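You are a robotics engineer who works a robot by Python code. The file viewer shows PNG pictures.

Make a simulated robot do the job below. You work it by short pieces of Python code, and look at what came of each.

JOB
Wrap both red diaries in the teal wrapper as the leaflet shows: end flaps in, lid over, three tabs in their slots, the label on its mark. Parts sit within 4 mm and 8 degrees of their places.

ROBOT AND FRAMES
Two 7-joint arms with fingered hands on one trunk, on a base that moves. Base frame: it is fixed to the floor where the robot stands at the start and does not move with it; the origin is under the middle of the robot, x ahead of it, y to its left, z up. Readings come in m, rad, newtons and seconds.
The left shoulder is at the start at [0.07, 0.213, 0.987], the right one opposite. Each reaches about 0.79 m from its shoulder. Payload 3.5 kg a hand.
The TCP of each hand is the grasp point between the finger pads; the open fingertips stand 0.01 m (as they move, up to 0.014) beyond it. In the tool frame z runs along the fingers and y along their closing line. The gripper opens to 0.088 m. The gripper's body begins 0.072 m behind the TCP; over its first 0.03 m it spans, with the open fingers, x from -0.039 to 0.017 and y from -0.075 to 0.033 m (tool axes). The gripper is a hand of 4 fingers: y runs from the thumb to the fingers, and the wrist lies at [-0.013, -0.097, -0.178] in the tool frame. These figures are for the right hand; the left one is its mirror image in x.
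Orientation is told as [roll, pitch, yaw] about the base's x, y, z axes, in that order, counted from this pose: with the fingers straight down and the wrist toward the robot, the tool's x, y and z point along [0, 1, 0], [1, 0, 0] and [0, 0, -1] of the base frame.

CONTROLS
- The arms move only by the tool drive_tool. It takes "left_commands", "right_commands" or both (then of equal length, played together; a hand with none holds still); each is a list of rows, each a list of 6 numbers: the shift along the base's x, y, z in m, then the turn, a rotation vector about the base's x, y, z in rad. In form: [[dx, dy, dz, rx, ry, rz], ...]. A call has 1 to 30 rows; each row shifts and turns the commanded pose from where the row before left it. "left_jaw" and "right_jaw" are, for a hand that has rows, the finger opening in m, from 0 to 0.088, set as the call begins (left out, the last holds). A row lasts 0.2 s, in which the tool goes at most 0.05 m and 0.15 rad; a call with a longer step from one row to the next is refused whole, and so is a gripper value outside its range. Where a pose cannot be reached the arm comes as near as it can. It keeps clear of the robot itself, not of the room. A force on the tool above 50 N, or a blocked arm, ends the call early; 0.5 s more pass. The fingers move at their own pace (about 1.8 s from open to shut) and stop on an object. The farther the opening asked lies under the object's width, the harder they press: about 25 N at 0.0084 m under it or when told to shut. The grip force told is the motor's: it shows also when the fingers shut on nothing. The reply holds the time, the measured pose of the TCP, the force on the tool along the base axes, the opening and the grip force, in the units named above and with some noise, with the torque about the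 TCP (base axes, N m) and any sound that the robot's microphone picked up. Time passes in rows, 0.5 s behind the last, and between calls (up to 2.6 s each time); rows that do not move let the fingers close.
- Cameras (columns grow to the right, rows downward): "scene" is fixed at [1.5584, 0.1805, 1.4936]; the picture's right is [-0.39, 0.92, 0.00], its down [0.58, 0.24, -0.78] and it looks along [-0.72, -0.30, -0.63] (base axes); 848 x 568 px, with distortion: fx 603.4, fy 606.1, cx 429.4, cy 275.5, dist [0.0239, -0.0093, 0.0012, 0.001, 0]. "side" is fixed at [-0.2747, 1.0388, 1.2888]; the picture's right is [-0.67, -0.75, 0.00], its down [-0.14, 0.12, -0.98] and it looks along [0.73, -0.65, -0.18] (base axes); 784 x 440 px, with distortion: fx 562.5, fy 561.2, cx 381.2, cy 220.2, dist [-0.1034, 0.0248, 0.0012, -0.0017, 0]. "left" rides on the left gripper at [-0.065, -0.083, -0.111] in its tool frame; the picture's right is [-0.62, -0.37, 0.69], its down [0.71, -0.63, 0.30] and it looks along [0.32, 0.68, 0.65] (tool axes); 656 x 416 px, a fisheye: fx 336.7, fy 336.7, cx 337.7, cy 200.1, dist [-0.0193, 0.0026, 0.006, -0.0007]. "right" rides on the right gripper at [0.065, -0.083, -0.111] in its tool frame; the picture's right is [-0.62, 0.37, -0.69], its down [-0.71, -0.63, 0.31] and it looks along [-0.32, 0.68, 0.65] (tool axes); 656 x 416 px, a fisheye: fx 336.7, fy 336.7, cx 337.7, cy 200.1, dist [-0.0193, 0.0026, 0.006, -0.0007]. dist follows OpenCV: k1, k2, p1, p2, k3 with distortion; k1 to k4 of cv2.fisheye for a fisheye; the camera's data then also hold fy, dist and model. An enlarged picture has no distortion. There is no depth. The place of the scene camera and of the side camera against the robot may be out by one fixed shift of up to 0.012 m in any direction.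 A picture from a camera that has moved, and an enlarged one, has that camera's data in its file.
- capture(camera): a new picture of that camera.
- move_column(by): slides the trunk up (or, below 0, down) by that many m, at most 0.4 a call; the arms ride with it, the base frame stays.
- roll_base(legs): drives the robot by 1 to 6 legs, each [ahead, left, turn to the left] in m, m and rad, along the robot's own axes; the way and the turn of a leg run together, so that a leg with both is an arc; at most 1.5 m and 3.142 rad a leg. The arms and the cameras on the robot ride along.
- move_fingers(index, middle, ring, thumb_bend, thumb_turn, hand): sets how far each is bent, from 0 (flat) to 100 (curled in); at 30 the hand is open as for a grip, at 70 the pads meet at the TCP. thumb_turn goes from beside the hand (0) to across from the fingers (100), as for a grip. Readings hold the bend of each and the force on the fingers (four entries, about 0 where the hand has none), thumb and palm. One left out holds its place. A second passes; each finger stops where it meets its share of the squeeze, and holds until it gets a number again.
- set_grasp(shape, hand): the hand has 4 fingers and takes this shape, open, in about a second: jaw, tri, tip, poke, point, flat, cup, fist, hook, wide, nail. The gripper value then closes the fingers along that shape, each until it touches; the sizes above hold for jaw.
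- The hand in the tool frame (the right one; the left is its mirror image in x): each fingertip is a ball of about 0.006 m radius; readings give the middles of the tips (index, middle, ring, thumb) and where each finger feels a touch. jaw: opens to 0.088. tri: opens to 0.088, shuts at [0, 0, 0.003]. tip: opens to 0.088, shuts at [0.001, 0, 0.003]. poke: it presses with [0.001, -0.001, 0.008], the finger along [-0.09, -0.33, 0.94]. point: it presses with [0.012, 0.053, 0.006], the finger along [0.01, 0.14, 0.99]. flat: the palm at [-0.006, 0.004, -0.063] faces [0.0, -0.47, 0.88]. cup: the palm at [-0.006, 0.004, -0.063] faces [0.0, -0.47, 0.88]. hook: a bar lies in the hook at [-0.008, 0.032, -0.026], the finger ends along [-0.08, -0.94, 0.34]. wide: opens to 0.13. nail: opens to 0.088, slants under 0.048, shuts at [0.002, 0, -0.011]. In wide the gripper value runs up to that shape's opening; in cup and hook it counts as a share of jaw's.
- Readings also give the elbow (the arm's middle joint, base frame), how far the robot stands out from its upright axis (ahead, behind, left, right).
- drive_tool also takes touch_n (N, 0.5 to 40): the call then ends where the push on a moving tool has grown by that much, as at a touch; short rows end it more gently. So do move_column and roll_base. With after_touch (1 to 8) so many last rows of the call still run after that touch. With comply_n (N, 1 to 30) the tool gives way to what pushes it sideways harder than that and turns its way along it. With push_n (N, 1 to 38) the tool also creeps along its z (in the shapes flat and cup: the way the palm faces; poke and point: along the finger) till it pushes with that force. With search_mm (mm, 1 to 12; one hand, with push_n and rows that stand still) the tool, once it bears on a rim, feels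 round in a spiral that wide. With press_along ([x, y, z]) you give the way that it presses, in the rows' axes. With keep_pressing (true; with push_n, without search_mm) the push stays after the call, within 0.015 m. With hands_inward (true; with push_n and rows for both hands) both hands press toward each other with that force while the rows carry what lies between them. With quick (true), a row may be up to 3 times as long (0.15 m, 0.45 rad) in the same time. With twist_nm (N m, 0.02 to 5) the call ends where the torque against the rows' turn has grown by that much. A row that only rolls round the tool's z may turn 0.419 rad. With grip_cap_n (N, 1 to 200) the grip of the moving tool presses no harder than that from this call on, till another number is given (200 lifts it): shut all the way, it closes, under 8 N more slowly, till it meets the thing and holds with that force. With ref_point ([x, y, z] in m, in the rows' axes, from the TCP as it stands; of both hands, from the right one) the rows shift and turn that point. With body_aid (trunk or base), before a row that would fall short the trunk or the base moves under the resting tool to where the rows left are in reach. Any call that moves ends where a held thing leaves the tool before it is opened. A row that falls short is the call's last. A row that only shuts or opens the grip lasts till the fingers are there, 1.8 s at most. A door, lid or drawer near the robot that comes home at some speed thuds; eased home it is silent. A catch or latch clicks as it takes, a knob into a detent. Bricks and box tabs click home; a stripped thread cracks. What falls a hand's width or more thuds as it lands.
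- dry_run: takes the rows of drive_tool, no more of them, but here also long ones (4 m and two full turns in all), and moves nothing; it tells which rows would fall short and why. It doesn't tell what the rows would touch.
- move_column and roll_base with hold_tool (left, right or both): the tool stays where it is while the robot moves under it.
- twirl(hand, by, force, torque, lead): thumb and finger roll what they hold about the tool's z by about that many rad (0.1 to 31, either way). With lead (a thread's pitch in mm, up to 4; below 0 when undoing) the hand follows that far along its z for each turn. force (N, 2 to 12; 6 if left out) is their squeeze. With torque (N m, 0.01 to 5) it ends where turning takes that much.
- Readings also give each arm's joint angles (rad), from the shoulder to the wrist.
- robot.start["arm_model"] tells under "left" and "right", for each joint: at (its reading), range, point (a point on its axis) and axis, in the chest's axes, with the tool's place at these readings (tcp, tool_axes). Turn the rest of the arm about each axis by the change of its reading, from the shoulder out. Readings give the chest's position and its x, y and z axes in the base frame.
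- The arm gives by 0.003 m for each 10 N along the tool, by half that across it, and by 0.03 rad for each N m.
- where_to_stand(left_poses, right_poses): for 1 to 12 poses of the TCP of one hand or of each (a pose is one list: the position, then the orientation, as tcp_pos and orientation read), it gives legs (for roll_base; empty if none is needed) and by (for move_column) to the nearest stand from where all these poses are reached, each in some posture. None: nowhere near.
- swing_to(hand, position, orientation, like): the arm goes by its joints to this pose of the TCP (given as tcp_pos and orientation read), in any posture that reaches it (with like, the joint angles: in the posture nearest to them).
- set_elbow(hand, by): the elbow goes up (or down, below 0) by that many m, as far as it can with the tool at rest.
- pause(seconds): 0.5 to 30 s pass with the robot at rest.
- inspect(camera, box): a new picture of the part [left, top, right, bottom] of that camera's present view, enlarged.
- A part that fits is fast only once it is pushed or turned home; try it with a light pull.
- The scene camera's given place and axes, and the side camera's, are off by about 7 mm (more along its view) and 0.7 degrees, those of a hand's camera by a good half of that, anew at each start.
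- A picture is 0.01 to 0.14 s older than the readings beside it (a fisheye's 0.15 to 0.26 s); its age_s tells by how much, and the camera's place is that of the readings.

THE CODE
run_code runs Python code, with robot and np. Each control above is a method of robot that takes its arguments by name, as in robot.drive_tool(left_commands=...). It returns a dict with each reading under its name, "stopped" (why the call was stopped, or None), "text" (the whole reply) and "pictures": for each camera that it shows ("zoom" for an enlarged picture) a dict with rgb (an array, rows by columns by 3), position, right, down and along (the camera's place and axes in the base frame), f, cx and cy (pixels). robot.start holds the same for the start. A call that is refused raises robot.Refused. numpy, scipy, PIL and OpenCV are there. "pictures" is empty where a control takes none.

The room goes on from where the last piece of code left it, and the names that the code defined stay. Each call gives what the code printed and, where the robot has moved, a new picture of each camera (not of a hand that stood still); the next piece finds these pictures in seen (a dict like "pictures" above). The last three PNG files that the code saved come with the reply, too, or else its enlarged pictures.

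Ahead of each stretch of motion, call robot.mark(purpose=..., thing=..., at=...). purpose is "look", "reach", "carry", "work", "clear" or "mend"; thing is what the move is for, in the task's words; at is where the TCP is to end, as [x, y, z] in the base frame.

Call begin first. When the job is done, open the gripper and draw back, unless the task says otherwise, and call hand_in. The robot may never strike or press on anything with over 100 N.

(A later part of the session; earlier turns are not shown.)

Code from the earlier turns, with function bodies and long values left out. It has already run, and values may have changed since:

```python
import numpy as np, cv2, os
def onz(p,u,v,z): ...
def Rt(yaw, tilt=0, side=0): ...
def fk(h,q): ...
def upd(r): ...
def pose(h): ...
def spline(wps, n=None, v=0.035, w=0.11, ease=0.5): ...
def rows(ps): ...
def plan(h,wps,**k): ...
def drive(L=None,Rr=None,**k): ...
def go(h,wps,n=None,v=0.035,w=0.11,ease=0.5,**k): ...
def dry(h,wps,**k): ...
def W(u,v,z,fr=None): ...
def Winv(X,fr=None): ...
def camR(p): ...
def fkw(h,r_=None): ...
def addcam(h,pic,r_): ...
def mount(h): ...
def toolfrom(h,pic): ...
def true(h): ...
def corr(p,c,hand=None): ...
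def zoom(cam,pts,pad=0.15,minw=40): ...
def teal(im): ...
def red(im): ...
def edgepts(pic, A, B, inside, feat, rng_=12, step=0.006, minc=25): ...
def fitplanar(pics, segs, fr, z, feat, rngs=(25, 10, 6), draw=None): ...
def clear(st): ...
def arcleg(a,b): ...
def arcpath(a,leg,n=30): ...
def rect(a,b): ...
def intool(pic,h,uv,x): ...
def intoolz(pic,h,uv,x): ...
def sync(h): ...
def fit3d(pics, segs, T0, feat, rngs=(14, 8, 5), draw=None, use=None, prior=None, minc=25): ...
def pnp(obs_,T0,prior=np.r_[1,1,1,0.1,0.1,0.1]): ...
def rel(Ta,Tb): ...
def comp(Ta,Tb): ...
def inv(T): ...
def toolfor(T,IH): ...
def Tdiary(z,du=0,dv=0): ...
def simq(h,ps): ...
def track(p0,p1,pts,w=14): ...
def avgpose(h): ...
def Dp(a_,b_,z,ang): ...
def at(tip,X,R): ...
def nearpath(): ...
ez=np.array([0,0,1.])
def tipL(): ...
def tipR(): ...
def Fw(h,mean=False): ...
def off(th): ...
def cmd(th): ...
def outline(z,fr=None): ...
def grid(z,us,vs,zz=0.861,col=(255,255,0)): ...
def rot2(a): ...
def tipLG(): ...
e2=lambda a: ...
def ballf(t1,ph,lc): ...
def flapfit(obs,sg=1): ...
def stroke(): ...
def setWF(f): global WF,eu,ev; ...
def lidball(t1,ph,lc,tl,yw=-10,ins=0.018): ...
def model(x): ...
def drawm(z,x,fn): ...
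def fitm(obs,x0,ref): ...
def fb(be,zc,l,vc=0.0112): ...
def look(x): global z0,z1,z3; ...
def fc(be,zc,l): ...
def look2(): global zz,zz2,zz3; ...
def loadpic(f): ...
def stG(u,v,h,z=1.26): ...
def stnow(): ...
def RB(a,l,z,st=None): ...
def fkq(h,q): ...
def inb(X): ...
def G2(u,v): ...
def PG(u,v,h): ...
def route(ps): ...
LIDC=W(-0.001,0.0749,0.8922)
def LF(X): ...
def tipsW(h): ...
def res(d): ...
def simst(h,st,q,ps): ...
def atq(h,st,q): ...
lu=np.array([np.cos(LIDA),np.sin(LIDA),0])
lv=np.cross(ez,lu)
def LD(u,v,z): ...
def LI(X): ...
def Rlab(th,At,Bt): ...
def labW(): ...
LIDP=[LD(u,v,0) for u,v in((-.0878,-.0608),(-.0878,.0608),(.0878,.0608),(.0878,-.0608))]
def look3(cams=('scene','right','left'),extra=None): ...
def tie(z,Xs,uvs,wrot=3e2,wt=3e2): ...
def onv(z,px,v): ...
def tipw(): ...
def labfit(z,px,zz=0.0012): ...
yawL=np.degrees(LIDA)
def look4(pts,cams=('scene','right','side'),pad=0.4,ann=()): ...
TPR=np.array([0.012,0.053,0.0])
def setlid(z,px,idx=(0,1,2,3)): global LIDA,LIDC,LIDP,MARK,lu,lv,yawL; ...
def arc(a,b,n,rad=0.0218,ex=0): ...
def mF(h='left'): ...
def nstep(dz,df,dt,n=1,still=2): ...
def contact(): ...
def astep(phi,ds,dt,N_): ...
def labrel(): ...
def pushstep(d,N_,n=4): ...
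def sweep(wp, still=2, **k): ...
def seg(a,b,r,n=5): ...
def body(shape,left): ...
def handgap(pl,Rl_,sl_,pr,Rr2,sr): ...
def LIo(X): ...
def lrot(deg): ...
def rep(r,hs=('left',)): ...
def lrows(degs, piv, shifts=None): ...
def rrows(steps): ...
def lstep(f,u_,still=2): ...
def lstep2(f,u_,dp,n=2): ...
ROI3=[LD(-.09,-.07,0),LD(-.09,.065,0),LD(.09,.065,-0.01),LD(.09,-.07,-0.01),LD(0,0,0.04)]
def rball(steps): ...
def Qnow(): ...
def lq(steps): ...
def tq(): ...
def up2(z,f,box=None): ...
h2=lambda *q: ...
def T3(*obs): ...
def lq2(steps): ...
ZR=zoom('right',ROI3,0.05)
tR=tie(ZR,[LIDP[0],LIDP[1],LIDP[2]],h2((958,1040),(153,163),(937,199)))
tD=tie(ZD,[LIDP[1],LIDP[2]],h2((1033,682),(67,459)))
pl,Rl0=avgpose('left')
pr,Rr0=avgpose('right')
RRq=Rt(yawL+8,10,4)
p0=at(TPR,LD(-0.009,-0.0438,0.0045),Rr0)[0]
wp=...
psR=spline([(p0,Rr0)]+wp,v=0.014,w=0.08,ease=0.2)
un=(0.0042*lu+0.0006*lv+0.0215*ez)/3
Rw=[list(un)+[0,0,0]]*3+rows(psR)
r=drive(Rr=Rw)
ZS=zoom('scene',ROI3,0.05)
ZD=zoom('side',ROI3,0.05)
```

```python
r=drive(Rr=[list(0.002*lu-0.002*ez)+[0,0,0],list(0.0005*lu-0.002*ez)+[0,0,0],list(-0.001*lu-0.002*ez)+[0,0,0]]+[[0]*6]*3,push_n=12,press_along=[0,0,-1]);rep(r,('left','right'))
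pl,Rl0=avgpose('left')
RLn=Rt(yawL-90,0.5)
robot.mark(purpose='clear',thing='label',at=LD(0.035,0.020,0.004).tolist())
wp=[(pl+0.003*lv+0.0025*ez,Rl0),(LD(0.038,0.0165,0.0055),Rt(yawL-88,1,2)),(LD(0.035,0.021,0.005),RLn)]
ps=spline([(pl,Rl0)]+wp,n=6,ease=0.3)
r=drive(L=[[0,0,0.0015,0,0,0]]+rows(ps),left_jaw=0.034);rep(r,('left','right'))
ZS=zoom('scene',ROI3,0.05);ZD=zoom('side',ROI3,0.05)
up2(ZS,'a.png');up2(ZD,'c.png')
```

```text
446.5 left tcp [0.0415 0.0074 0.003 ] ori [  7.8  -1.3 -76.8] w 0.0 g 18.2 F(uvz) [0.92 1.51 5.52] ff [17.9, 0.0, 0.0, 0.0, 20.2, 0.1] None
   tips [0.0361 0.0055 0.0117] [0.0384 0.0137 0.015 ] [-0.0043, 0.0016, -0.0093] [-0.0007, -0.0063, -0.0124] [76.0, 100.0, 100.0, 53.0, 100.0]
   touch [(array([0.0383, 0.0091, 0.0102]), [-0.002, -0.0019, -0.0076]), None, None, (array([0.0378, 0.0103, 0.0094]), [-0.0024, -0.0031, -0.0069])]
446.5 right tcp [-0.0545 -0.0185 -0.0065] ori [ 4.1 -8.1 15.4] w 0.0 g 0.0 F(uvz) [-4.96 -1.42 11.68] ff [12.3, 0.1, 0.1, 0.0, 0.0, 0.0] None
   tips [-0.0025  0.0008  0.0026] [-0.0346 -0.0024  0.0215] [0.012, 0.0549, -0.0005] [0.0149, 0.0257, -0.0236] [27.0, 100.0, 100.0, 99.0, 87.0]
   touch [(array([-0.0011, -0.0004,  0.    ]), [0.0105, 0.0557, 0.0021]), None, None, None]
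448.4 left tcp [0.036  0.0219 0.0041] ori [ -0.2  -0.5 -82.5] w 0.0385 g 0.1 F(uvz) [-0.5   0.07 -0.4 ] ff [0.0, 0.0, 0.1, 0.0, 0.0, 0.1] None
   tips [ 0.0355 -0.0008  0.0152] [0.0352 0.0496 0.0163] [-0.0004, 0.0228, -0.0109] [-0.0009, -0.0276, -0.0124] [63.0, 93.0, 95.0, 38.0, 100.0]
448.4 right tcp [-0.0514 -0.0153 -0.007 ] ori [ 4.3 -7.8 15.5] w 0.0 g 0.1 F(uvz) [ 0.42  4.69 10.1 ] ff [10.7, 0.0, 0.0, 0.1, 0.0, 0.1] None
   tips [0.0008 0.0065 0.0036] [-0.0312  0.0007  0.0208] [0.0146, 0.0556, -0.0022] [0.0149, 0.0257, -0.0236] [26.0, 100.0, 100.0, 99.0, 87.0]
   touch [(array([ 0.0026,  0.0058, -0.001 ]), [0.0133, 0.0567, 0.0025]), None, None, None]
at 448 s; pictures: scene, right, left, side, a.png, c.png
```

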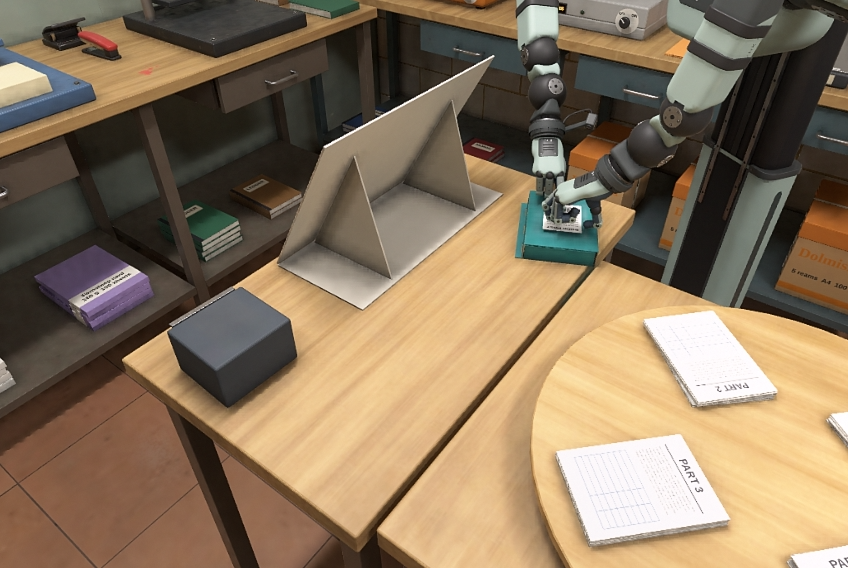

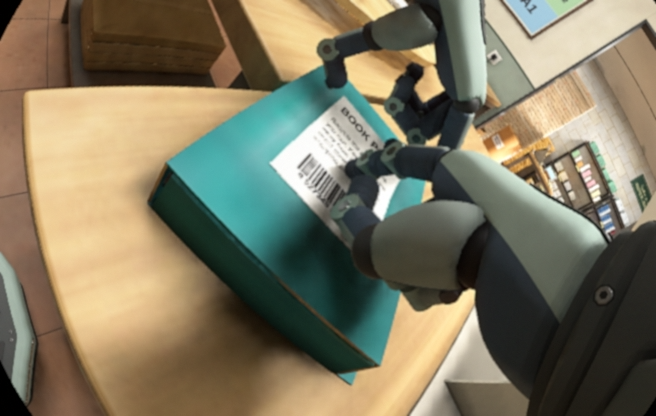

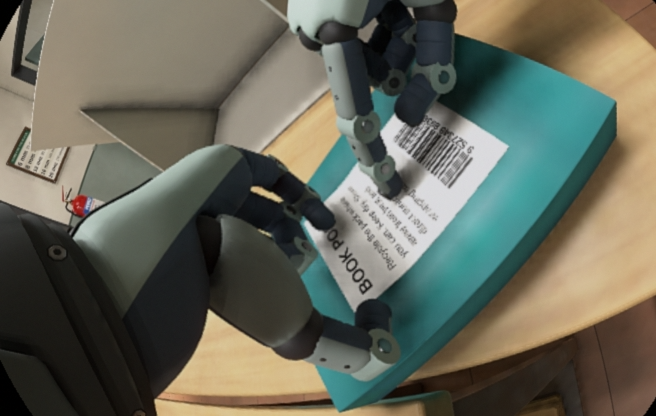

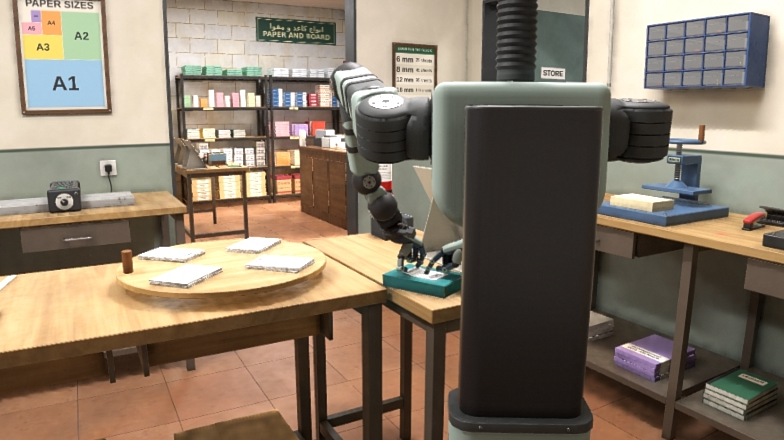

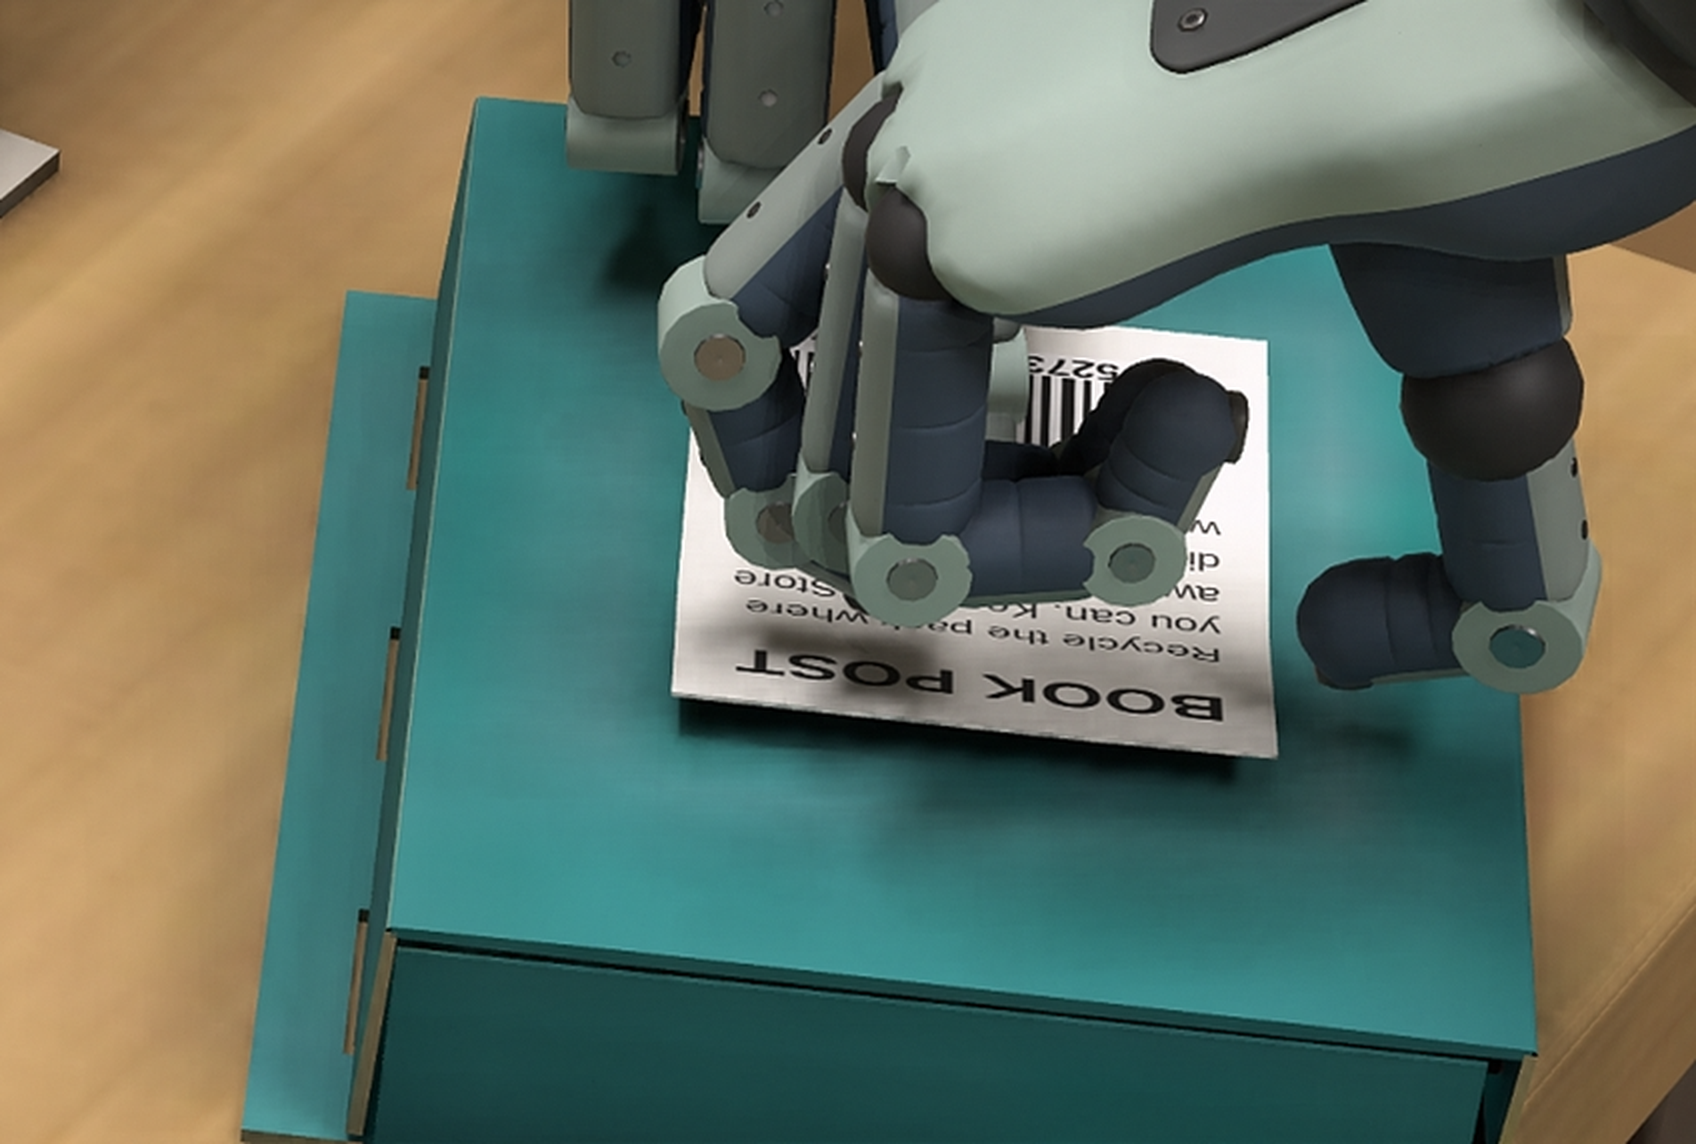

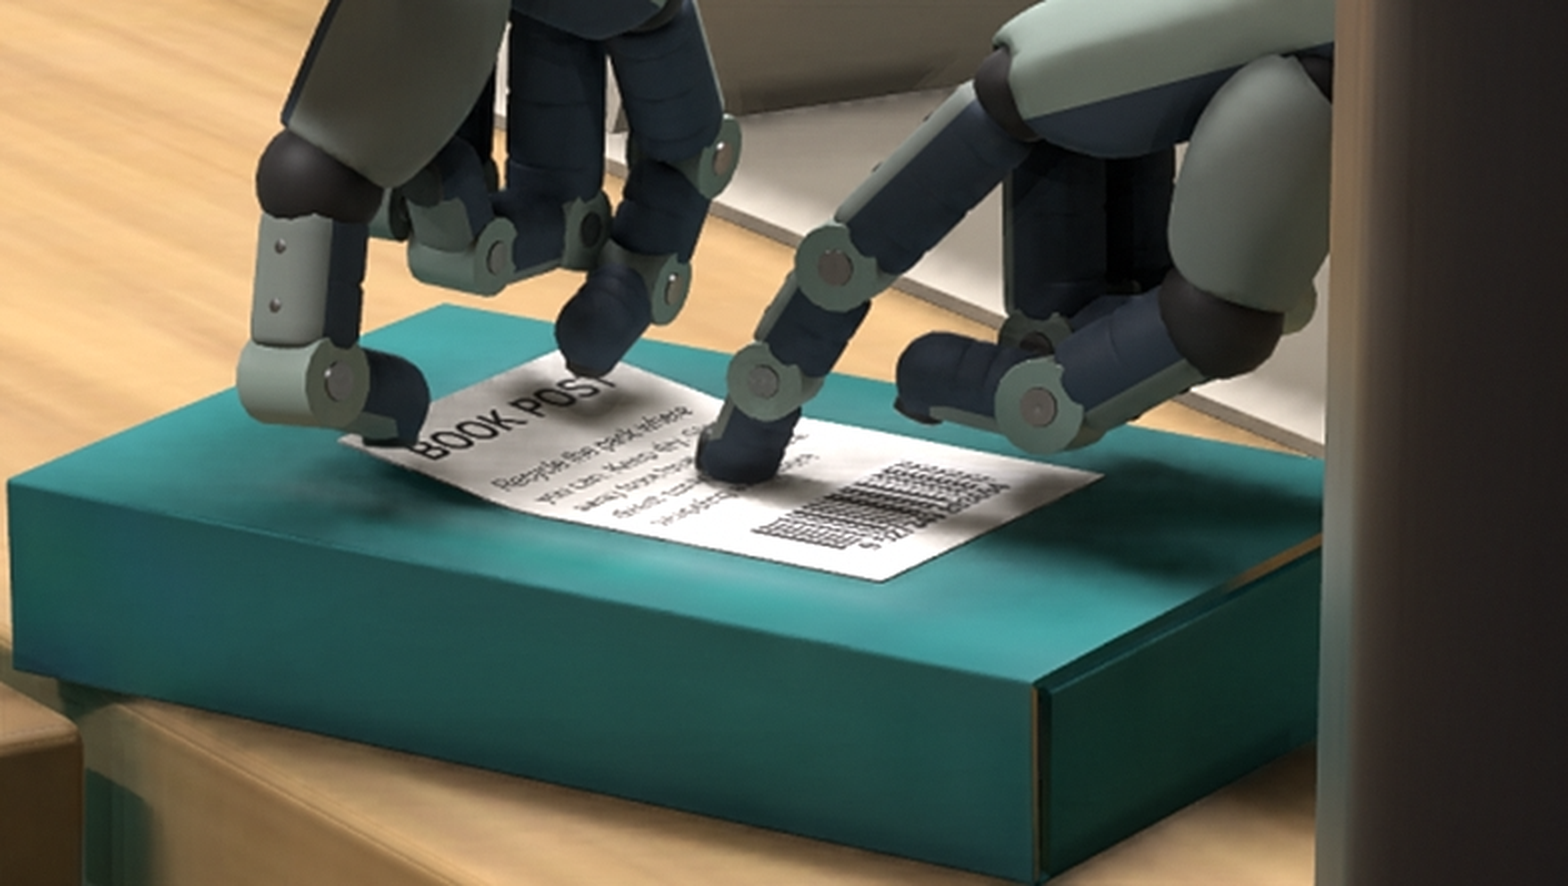

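```python
setlid(ZS,h2((476,98),(1536,1052),(388,928)),idx=(0,2,3))
tD=tie(ZD,[LIDP[1],LIDP[2],LIDP[3]],h2((1033,682),(8,481),(443,304)))
print('near+v',T3((ZS,(1267,341)),(tD,(884,581))),LI(onz(ZS,*h2((1267,341))[0],0.8932)).round(4))
print('near-v',LI(onz(tD,*h2((1104,475))[0],0.8932)).round(4))
print('far-v',T3((ZS,(672,692)),(tD,(560,350))))
print('far+v',T3((ZS,(1278,756)),(tD,(338,440))))
print(LIDC,yawL)
for h in('left','right'):print(h,LI(avgpose(h)[0]).round(4),[LI(t).round(4) for t in tipsW(h)])
print(robot.dry_run(right_commands=[[0,0,0.0001,0,0,0]])['text'],tipsW('right')[0])
```

```text
lid moved [0.0043 0.0077] 4.92 res 0.0003
tie [ 0.0022  0.0011  0.0019  0.0023 -0.001  -0.0023] [-0.2 -0.3 -0.6 -0.2  0.8  0.5]
near+v (array([-0.048 ,  0.0336,  0.0009]), [0.0001, 0.0001]) [-0.0476  0.0337  0.001 ]
near-v [-0.0479 -0.0322  0.001 ]
far-v (array([ 0.0474, -0.0321,  0.0062]), [0.0009, 0.0009])
far+v (array([0.0466, 0.0332, 0.0065]), [0.0001, 0.0001])
[0.65273403 0.05052301 0.8922    ] 12.491208361931731
left [0.0328 0.0115 0.0041] [array([ 0.0304, -0.0111,  0.0152]), array([0.0408, 0.0138, 0.0437]), array([0.055 , 0.0154, 0.0514]), array([0.0344, 0.0391, 0.0163])]
right [-0.0574 -0.0181 -0.007 ] [array([-0.0036, -0.0009,  0.0036]), array([-0.0697, -0.0304,  0.0393]), array([-0.0709, -0.0442,  0.0419]), array([-0.0359, -0.0039,  0.0208])]
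every row is in reach
right fingertips at the last pose, as now bent (base frame): [[0.649, 0.045, 0.888], [0.592, 0.004, 0.925], [0.593, -0.01, 0.929], [0.618, 0.036, 0.906]] [0.6494576  0.04883503 0.89584134]
at 448 s; pictures: scene, side
```

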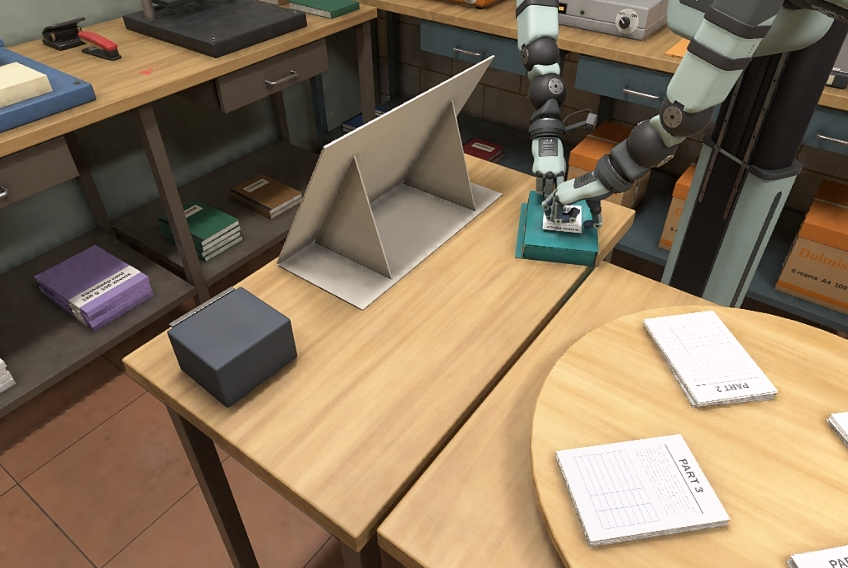

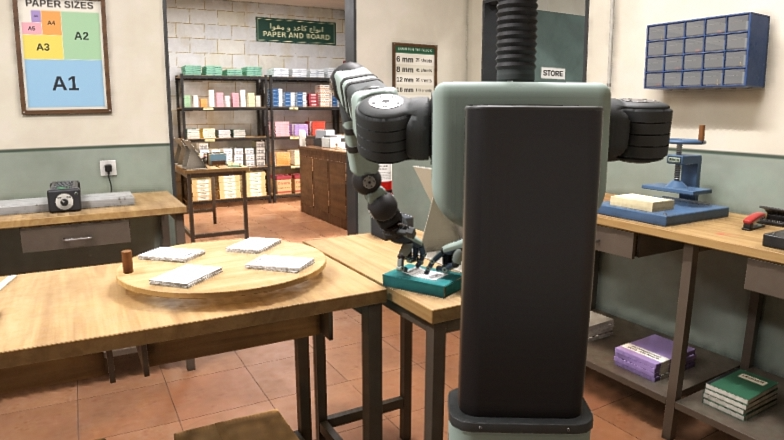

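```python
pl,Rl0=avgpose('left');RLn=Rt(yawL-90,0.3)
tl=LD(0.0335,-0.0020,-0.003)
ps=spline([(pl,Rl0),(LD(0.0335,0.002,0.003),RLn),(tl,RLn)],n=5)
print('gap',handgap(tl-0.003*ez,RLn,'nail',*at(TPR,LD(0.020,0,0.004),pose('right')[1]),'point'))
robot.mark(purpose='work',thing='label',at=(tl-0.003*ez).tolist())
r=drive(L=rows(ps));r=drive(L=[[0,0,-0.002,0,0,0]]+[[0]*6]*3,push_n=12,press_along=[0,0,-1]);rep(r,('left','right'))
Z=look4(ROI3,cams=('scene','left','side'),pad=0.05)
```

```text
gap (np.float64(0.007), [-0.001, -0.018, -0.011], [0.012, 0.053, 0.0], np.float64(0.015), [-0.005, 0.018, -0.062], [0.011, 0.044, -0.028])
451.8 left tcp [ 0.0335 -0.0048 -0.0074] ori [  0.1  -0.7 -77.2] w 0.0311 g 0.0 F(uvz) [-0.23  1.98  9.87] ff [3.9, 0.1, 0.1, 0.1, 6.0, 0.1] None
   tips [ 0.0319 -0.0238  0.0049] [0.0329 0.0158 0.0056] [-0.0018, 0.0191, -0.0121] [-0.0005, -0.0205, -0.0132] [70.0, 94.0, 96.0, 48.0, 100.0]
   touch [(array([ 0.0288, -0.0211, -0.0015]), [-0.0048, 0.0163, -0.0057]), None, None, (array([ 0.0339,  0.0162, -0.001 ]), [0.0005, -0.021, -0.0066])]
451.8 right tcp [-0.0556 -0.0184 -0.0048] ori [ 4.1 -8.3 15.4] w 0.0808 g 0.0 F(uvz) [ 3.14  4.12 11.93] ff [12.4, 0.0, 0.0, 0.0, 0.0, 0.0] None
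   tips [-0.0038 -0.0048  0.0037] [-0.0344 -0.0041  0.0232] [0.011, 0.0531, -0.0002] [0.0149, 0.0257, -0.0236] [29.0, 100.0, 100.0, 99.0, 87.0]
   touch [(array([-0.0011, -0.005 , -0.0004]), [0.0103, 0.0552, 0.0042]), None, None, None]
at 452 s; pictures: scene, right, left, side, z_scene.png, z_left.png, z_side.png
```

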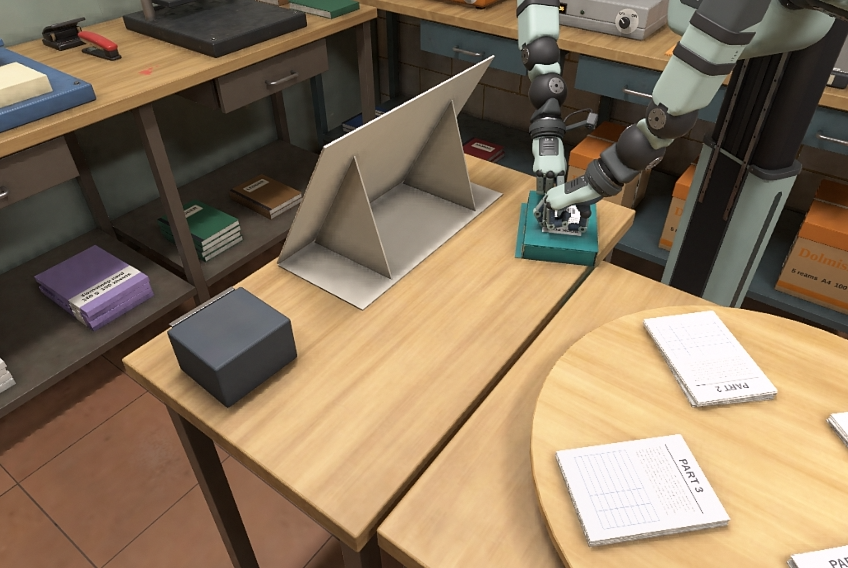

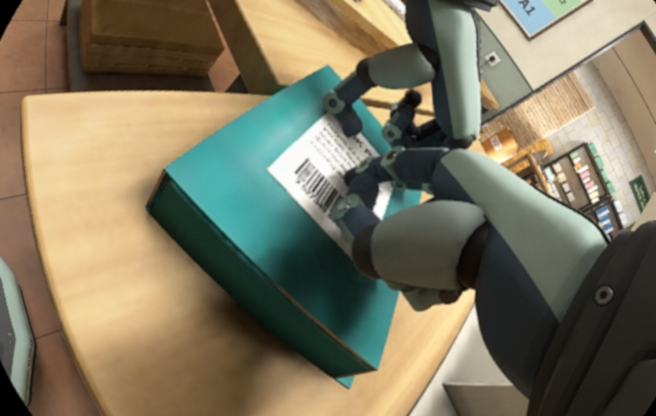

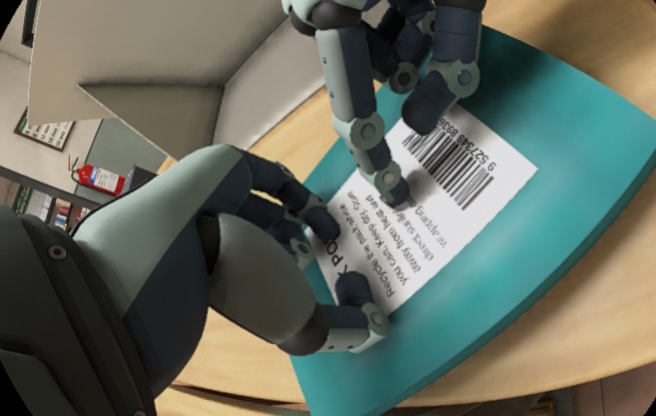

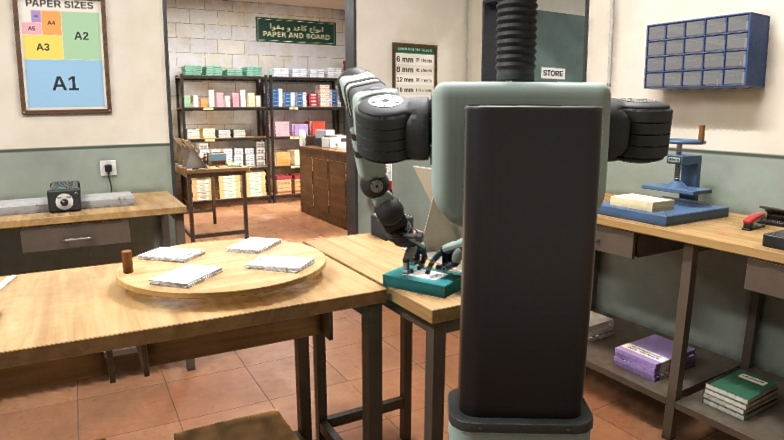

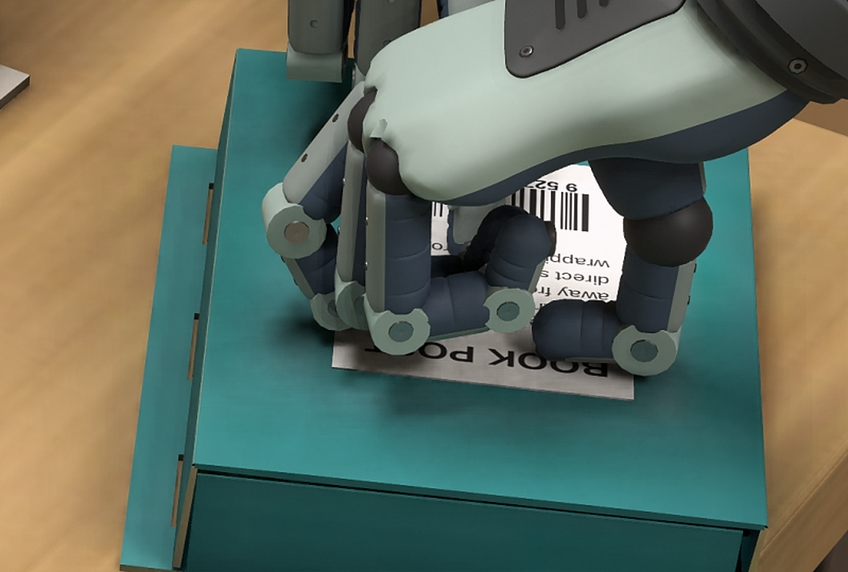

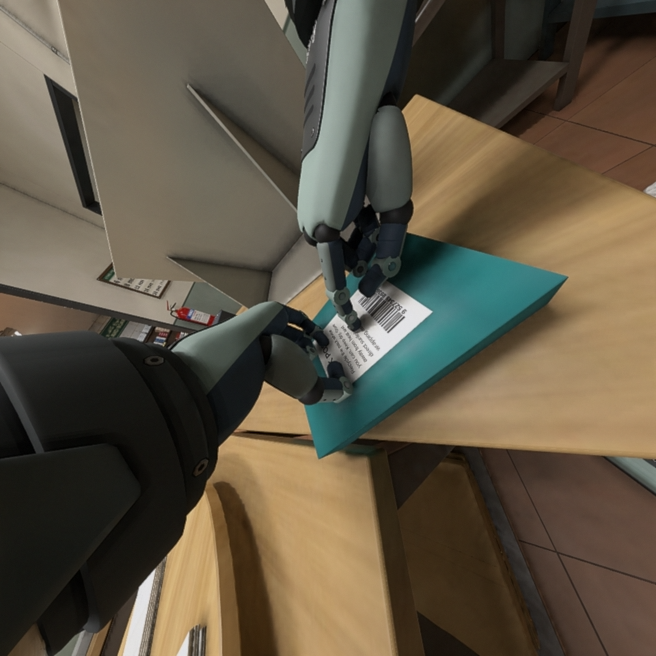

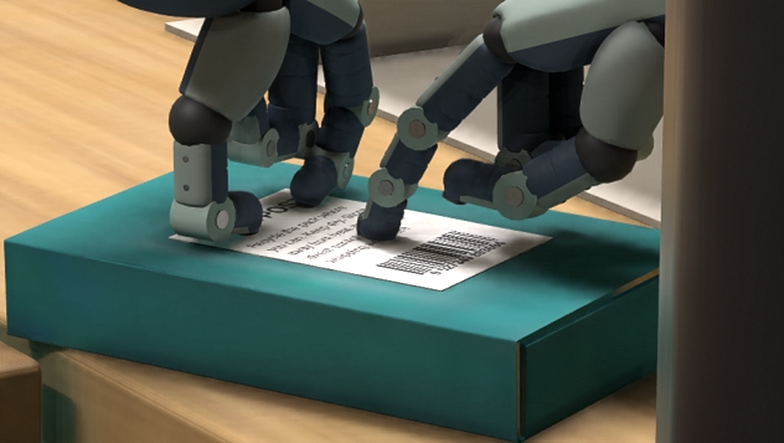

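```python
def trows(cum):
    P_=[np.zeros(3)]+[1e-3*(a*lu+b*lv+c*ez) for a,b,c in cum];return [list(b-a)+[0,0,0] for a,b in zip(P_[:-1],P_[1:])]
robot.mark(purpose='work',thing='label',at=(pose('right')[0]+0.024*lu).tolist())
r=drive(Rr=trows([(0,0,6),(0.5,0,12),(8,0,15),(19,0.5,15),(25,1,11),(24.5,1,6),(23.5,1,1.5)])+[[0]*6]*2);rep(r,('left','right'))
robot.mark(purpose='work',thing='label',at=(pose('right')[0]-0.052*lu).tolist())
r=drive(Rr=trows([(0.7,0,5),(0.5,0,11),(-10,0.5,15),(-27,1.5,15.5),(-43,2.5,14),(-50.5,3,9.5),(-51,3,4.5),(-52,3,0)])+[[0]*6]*2);rep(r,('left','right'))
Z=look4(ROI3,cams=('scene','side'),pad=0.05)
```

```text
454.1 left tcp [ 0.0329 -0.006  -0.0042] ori [  0.3  -1.1 -77.2] w 0.0365 g 0.0 F(uvz) [ 2.85 -0.26 12.22] ff [8.3, 0.0, 0.0, 0.0, 2.5, 0.1] None
   tips [ 0.0319 -0.0296  0.007 ] [0.0316 0.0192 0.0052] [-0.001, 0.0238, -0.0108] [-0.001, -0.025, -0.01] [62.0, 93.0, 95.0, 41.0, 100.0]
   touch [(array([ 0.0284, -0.0284,  0.0001]), [-0.0046, 0.0224, -0.0039]), None, None, (array([0.0336, 0.0149, 0.0005]), [0.0009, -0.0208, -0.0052])]
454.1 right tcp [-0.0383 -0.022  -0.0036] ori [ 4.1 -8.1 14.9] w 0.0808 g 0.1 F(uvz) [-8.27 -1.29 13.57] ff [16.3, 0.1, 0.0, 0.0, 0.0, 0.0] None
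   tips [ 0.0112 -0.0084  0.005 ] [-0.0169 -0.0079  0.0244] [0.0115, 0.0508, -0.0007] [0.0149, 0.0257, -0.0236] [30.0, 100.0, 100.0, 99.0, 87.0]
   touch [(array([ 0.0158, -0.0086,  0.0012]), [0.0108, 0.0548, 0.0037]), None, None, None]
456.6 left tcp [ 0.0332 -0.0066 -0.0052] ori [  0.1  -1.2 -77.1] w 0.034 g 0.1 F(uvz) [ 1.41 -2.82 10.84] ff [7.7, 0.0, 0.2, 0.0, 3.6, 0.0] None
   tips [ 0.0327 -0.0295  0.0068] [0.031  0.0164 0.0061] [-0.0007, 0.0231, -0.0115] [-0.002, -0.0228, -0.0118] [63.0, 93.0, 95.0, 44.0, 100.0]
   touch [(array([ 0.0299, -0.0275, -0.0009]), [-0.0035, 0.021, -0.0039]), None, None, (array([ 0.0337,  0.0146, -0.0007]), [0.0006, -0.0211, -0.0049])]
456.6 right tcp [-0.0888 -0.0169 -0.0052] ori [ 4.  -7.5 15. ] w 0.0 g 0.1 F(uvz) [-2.1  -0.53  8.81] ff [9.5, 0.0, 0.0, 0.0, 0.1, 0.0] None
   tips [-0.0354 -0.0026  0.0045] [-0.0672 -0.0029  0.0226] [0.0123, 0.0548, -0.0016] [0.0149, 0.0257, -0.0236] [26.0, 100.0, 100.0, 99.0, 87.0]
   touch [(array([-0.0341, -0.0034,  0.001 ]), [0.0111, 0.0556, 0.002]), None, None, None]
at 457 s; pictures: scene, right, left, side, z_scene.png, z_side.png
```

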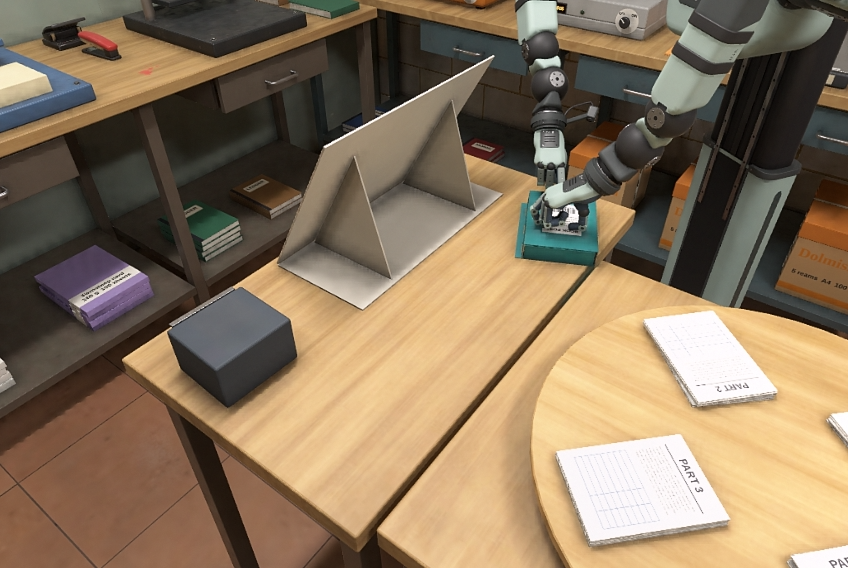

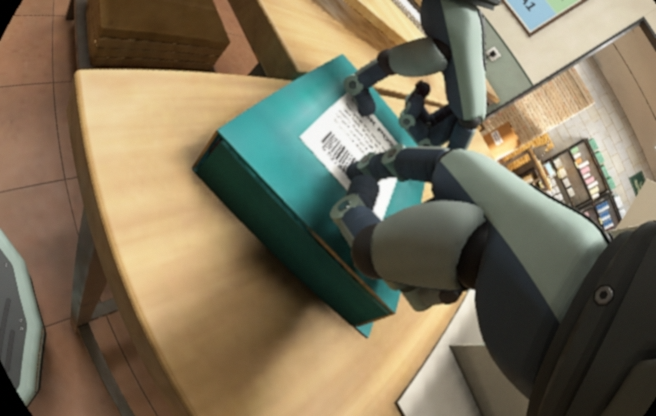

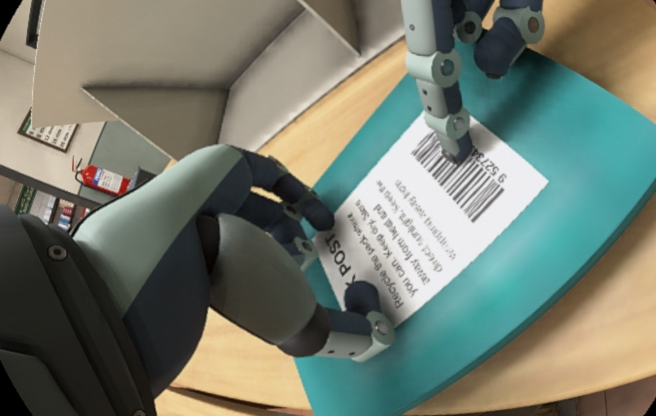

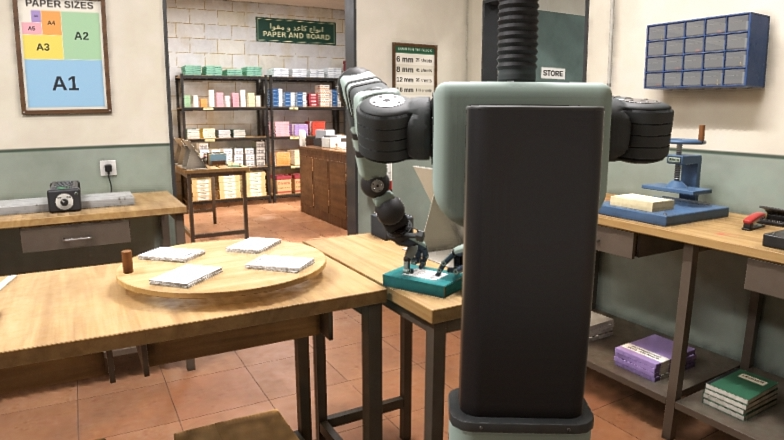

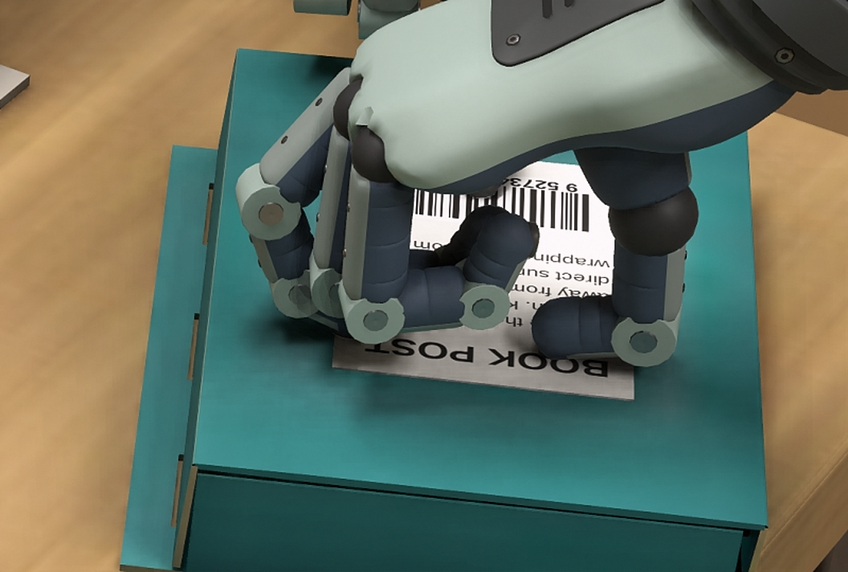

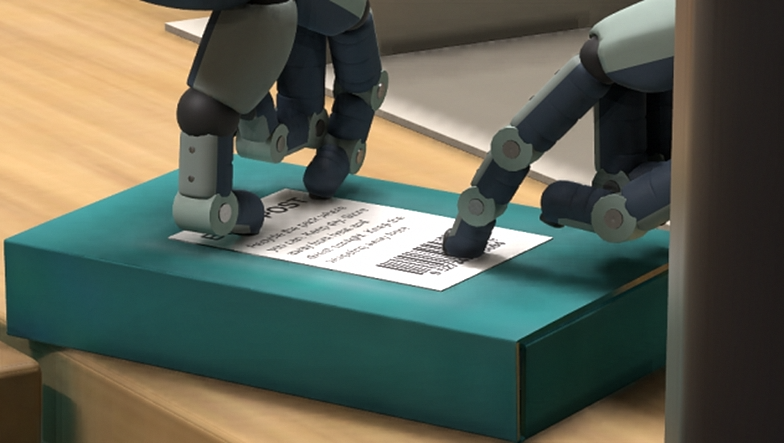

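```python
robot.mark(purpose='work',thing='label',at=(pose('left')[0]-0.032*lu+0.004*lv).tolist())
r=drive(L=trows([(0,0,6),(-1,0.5,12),(-10,2,15),(-24,4,15),(-31.5,5,11),(-32,5,5.5),(-32,5,1)])+[[0]*6]*2);rep(r,('left','right'))
pr,Rr0=pose('right')
RRe=Rt(yawL-10,15,0)
pe=LD(-0.185,-0.015,0.125)
psR=spline([(pr,Rr0),(pr+0.018*ez-0.004*lu,Rr0),(pr+0.06*ez-0.04*lu,Rr0),(pe,RRe)],v=0.03,w=0.1,ease=0.5)
Rw=[[0,0,0.005,0,0,0]]+rows(psR)
print(len(Rw),robot.dry_run(right_commands=Rw)['text'])
print([float(handgap(*pose('left'),'nail',p_,R_,'point')[0]) for p_,R_ in psR])
print(simq('right',psR)[-1])
```

```text
458.9 left tcp [ 0.001   0.0006 -0.0054] ori [ -0.1  -0.6 -77.5] w 0.034 g 0.0 F(uvz) [ 0.05  1.22 11.13] ff [6.7, 0.1, 0.1, 0.0, 5.4, 0.1] None
   tips [ 0.0003 -0.0212  0.0063] [0.0005 0.0246 0.0059] [-0.0008, 0.0219, -0.0115] [-0.0006, -0.0239, -0.0116] [65.0, 93.0, 95.0, 44.0, 100.0]
   touch [(array([-0.0022, -0.019 , -0.0001]), [-0.0033, 0.0196, -0.0051]), None, None, (array([ 0.0026,  0.0213, -0.0006]), [0.0016, -0.0207, -0.0051])]
458.9 right tcp [-0.0867 -0.0168 -0.0046] ori [ 4.  -7.7 14.9] w 0.0806 g 0.1 F(uvz) [1.27 0.41 9.78] ff [10.6, 0.0, 0.0, 0.1, 0.1, 0.0] None
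   tips [-0.0345 -0.0025  0.0031] [-0.0652 -0.0027  0.0233] [0.0121, 0.0533, 0.0004] [0.0149, 0.0257, -0.0236] [29.0, 100.0, 100.0, 99.0, 87.0]
   touch [(array([-0.0324, -0.0041,  0.    ]), [0.0101, 0.0549, 0.0036]), None, None, None]
9 every row is in reach
right fingertips at the last pose, as now bent (base frame): [[0.523, 0.009, 1.028], [0.456, -0.014, 1.061], [0.453, -0.027, 1.065], [0.491, 0.011, 1.044]]
[0.023, 0.026, 0.029, 0.039, 0.055, 0.069, 0.076, 0.087, 0.096]
(array([ 2.11549274,  0.49097623,  0.55308218,  2.43751731, -0.10168909,
        0.69084789, -1.17821879]), np.float64(1.1808541181144225e-06), array([[ 0.17567337,  0.13597135,  1.26197574],
       [ 0.1267217 ,  0.08949263,  1.26200976],
       [ 0.14252158,  0.01239257,  1.30253973],
       [ 0.2019318 , -0.17204226,  1.37992384],
       [ 0.30527492, -0.06683954,  1.21200665],
       [ 0.33640134, -0.0228578 ,  1.16378684],
       [ 0.37974558, -0.02094941,  1.12994748]]))
at 459 s; pictures: scene, right, left, side
```

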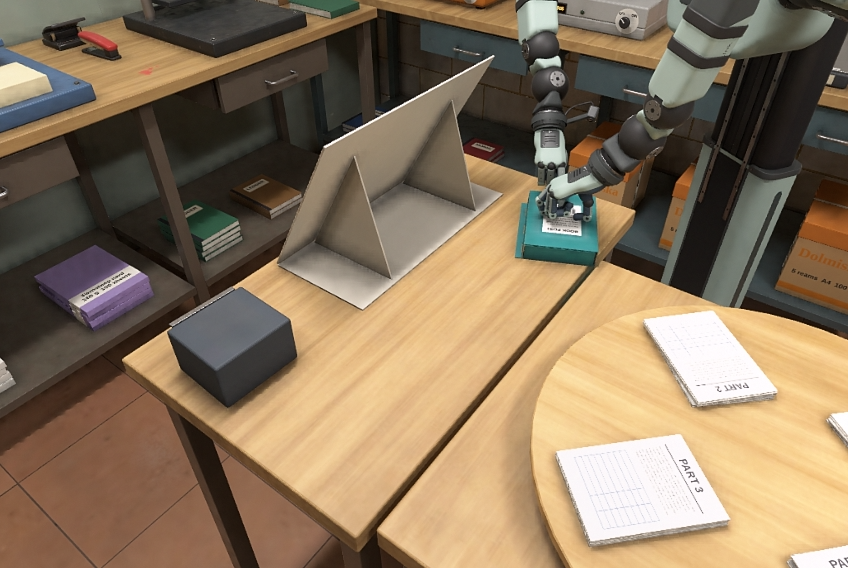

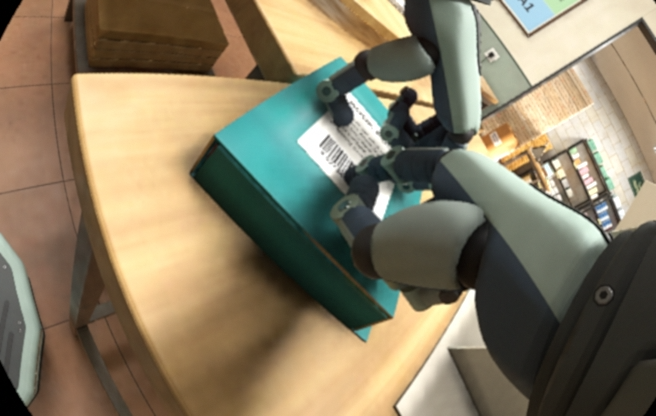

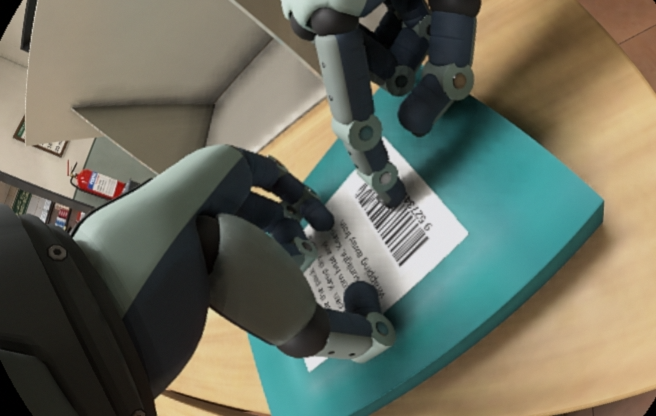

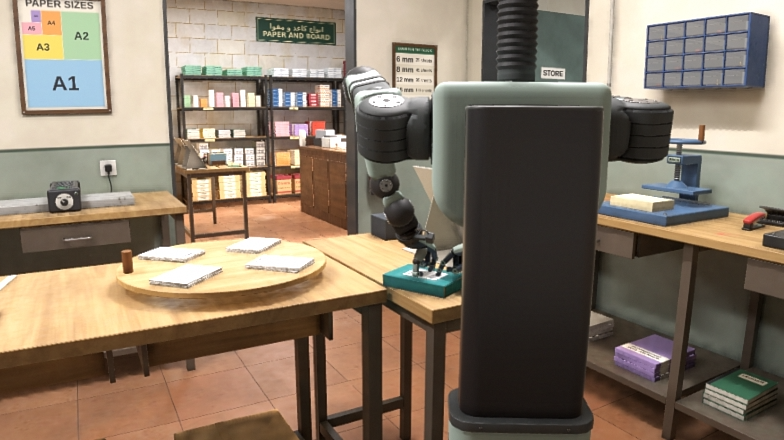

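```python
robot.mark(purpose='work',thing='label',at=(pose('left')[0]-0.032*lu).tolist())
Lr=[[0]*6]*3+trows([(0,0,6),(-1,0,11.5),(-10,0,14.5),(-24,0,14.5),(-31.5,0,10.5),(-32,0,5),(-32,0,0)])+[[0]*6]*2
r=drive(L=Lr,Rr=Rw);rep(r,('left','right'))
pl,Rl0=pose('left')
pe2=LD(-0.06,0.19,0.14)
psL=spline([(pl,Rl0),(pl+0.02*ez,Rl0),(pl+0.07*ez+0.04*lv,Rl0),(pe2,Rt(yawL-80,10))],v=0.032,w=0.1,ease=0.5)
Lw=[[0,0,0.005,0,0,0]]+rows(psL)
print(len(Lw),robot.dry_run(left_commands=Lw)['text'])
print([float(handgap(p_,R_,'nail',*pose('right'),'point')[0]) for p_,R_ in psL]);print(simq('left',psL)[-1])
```

```text
462.6 left tcp [-0.0322  0.     -0.0051] ori [ -0.1  -0.7 -77.6] w 0.0333 g 0.1 F(uvz) [ 0.34  1.01 10.99] ff [7.3, 0.1, 0.1, 0.0, 4.0, 0.0] None
   tips [-0.033  -0.0218  0.0067] [-0.0323  0.0237  0.0066] [-0.0008, 0.0219, -0.0115] [-0.0001, -0.0236, -0.012] [65.0, 93.0, 95.0, 44.0, 100.0]
   touch [(array([-0.0362, -0.0187,  0.0005]), [-0.004, 0.0188, -0.0054]), None, None, (array([-0.0313,  0.0194, -0.0002]), [0.0009, -0.0193, -0.0051])]
462.6 right tcp [-0.1896 -0.0158  0.1248] ori [ -0.1 -13.7   2.5] w 0.0 g 0.1 F(uvz) [-0.06  0.14  0.03] ff [0.0, 0.0, 0.1, 0.0, 0.0, 0.0] None
   tips [-0.1383 -0.0128  0.137 ] [-0.1679 -0.0045  0.1538] [0.0118, 0.0515, 0.0] [0.0149, 0.0257, -0.0236] [29.0, 100.0, 100.0, 99.0, 87.0]
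12 left hand would fall short: row 7, 8, 9, 10, 11, 12 (row 7: joint 4 at its end (1 is at the shoulder); short by 0.007 m and 0.017 rad; the last pose is in reach with the trunk moved by -0.3 m; with body_aid the robot looks for a place from which the rows are in reach)
left fingertips at the last pose, as now bent (base frame): [[0.56, 0.208, 1.047], [0.557, 0.239, 1.072], [0.567, 0.248, 1.078], [0.543, 0.249, 1.041]]
[0.081, 0.078, 0.079, 0.084, 0.086, 0.094, 0.101, 0.115, 0.133, 0.151, 0.168, 0.18]
(array([ 2.96706   ,  1.17953238, -0.60084922,  2.51327   , -0.09349448,
        0.22475926, -1.53585557]), np.float64(0.10398441683518067), array([[0.38566738, 0.33648879, 1.26150734],
       [0.43459806, 0.38298286, 1.26152084],
       [0.49795997, 0.43505706, 1.29471598],
       [0.66473529, 0.54587209, 1.35322168],
       [0.64898265, 0.39271383, 1.19124604],
       [0.63661028, 0.33764047, 1.14600258],
       [0.6390272 , 0.29740922, 1.1086355 ]]))
at 463 s; pictures: scene, right, left, side
```

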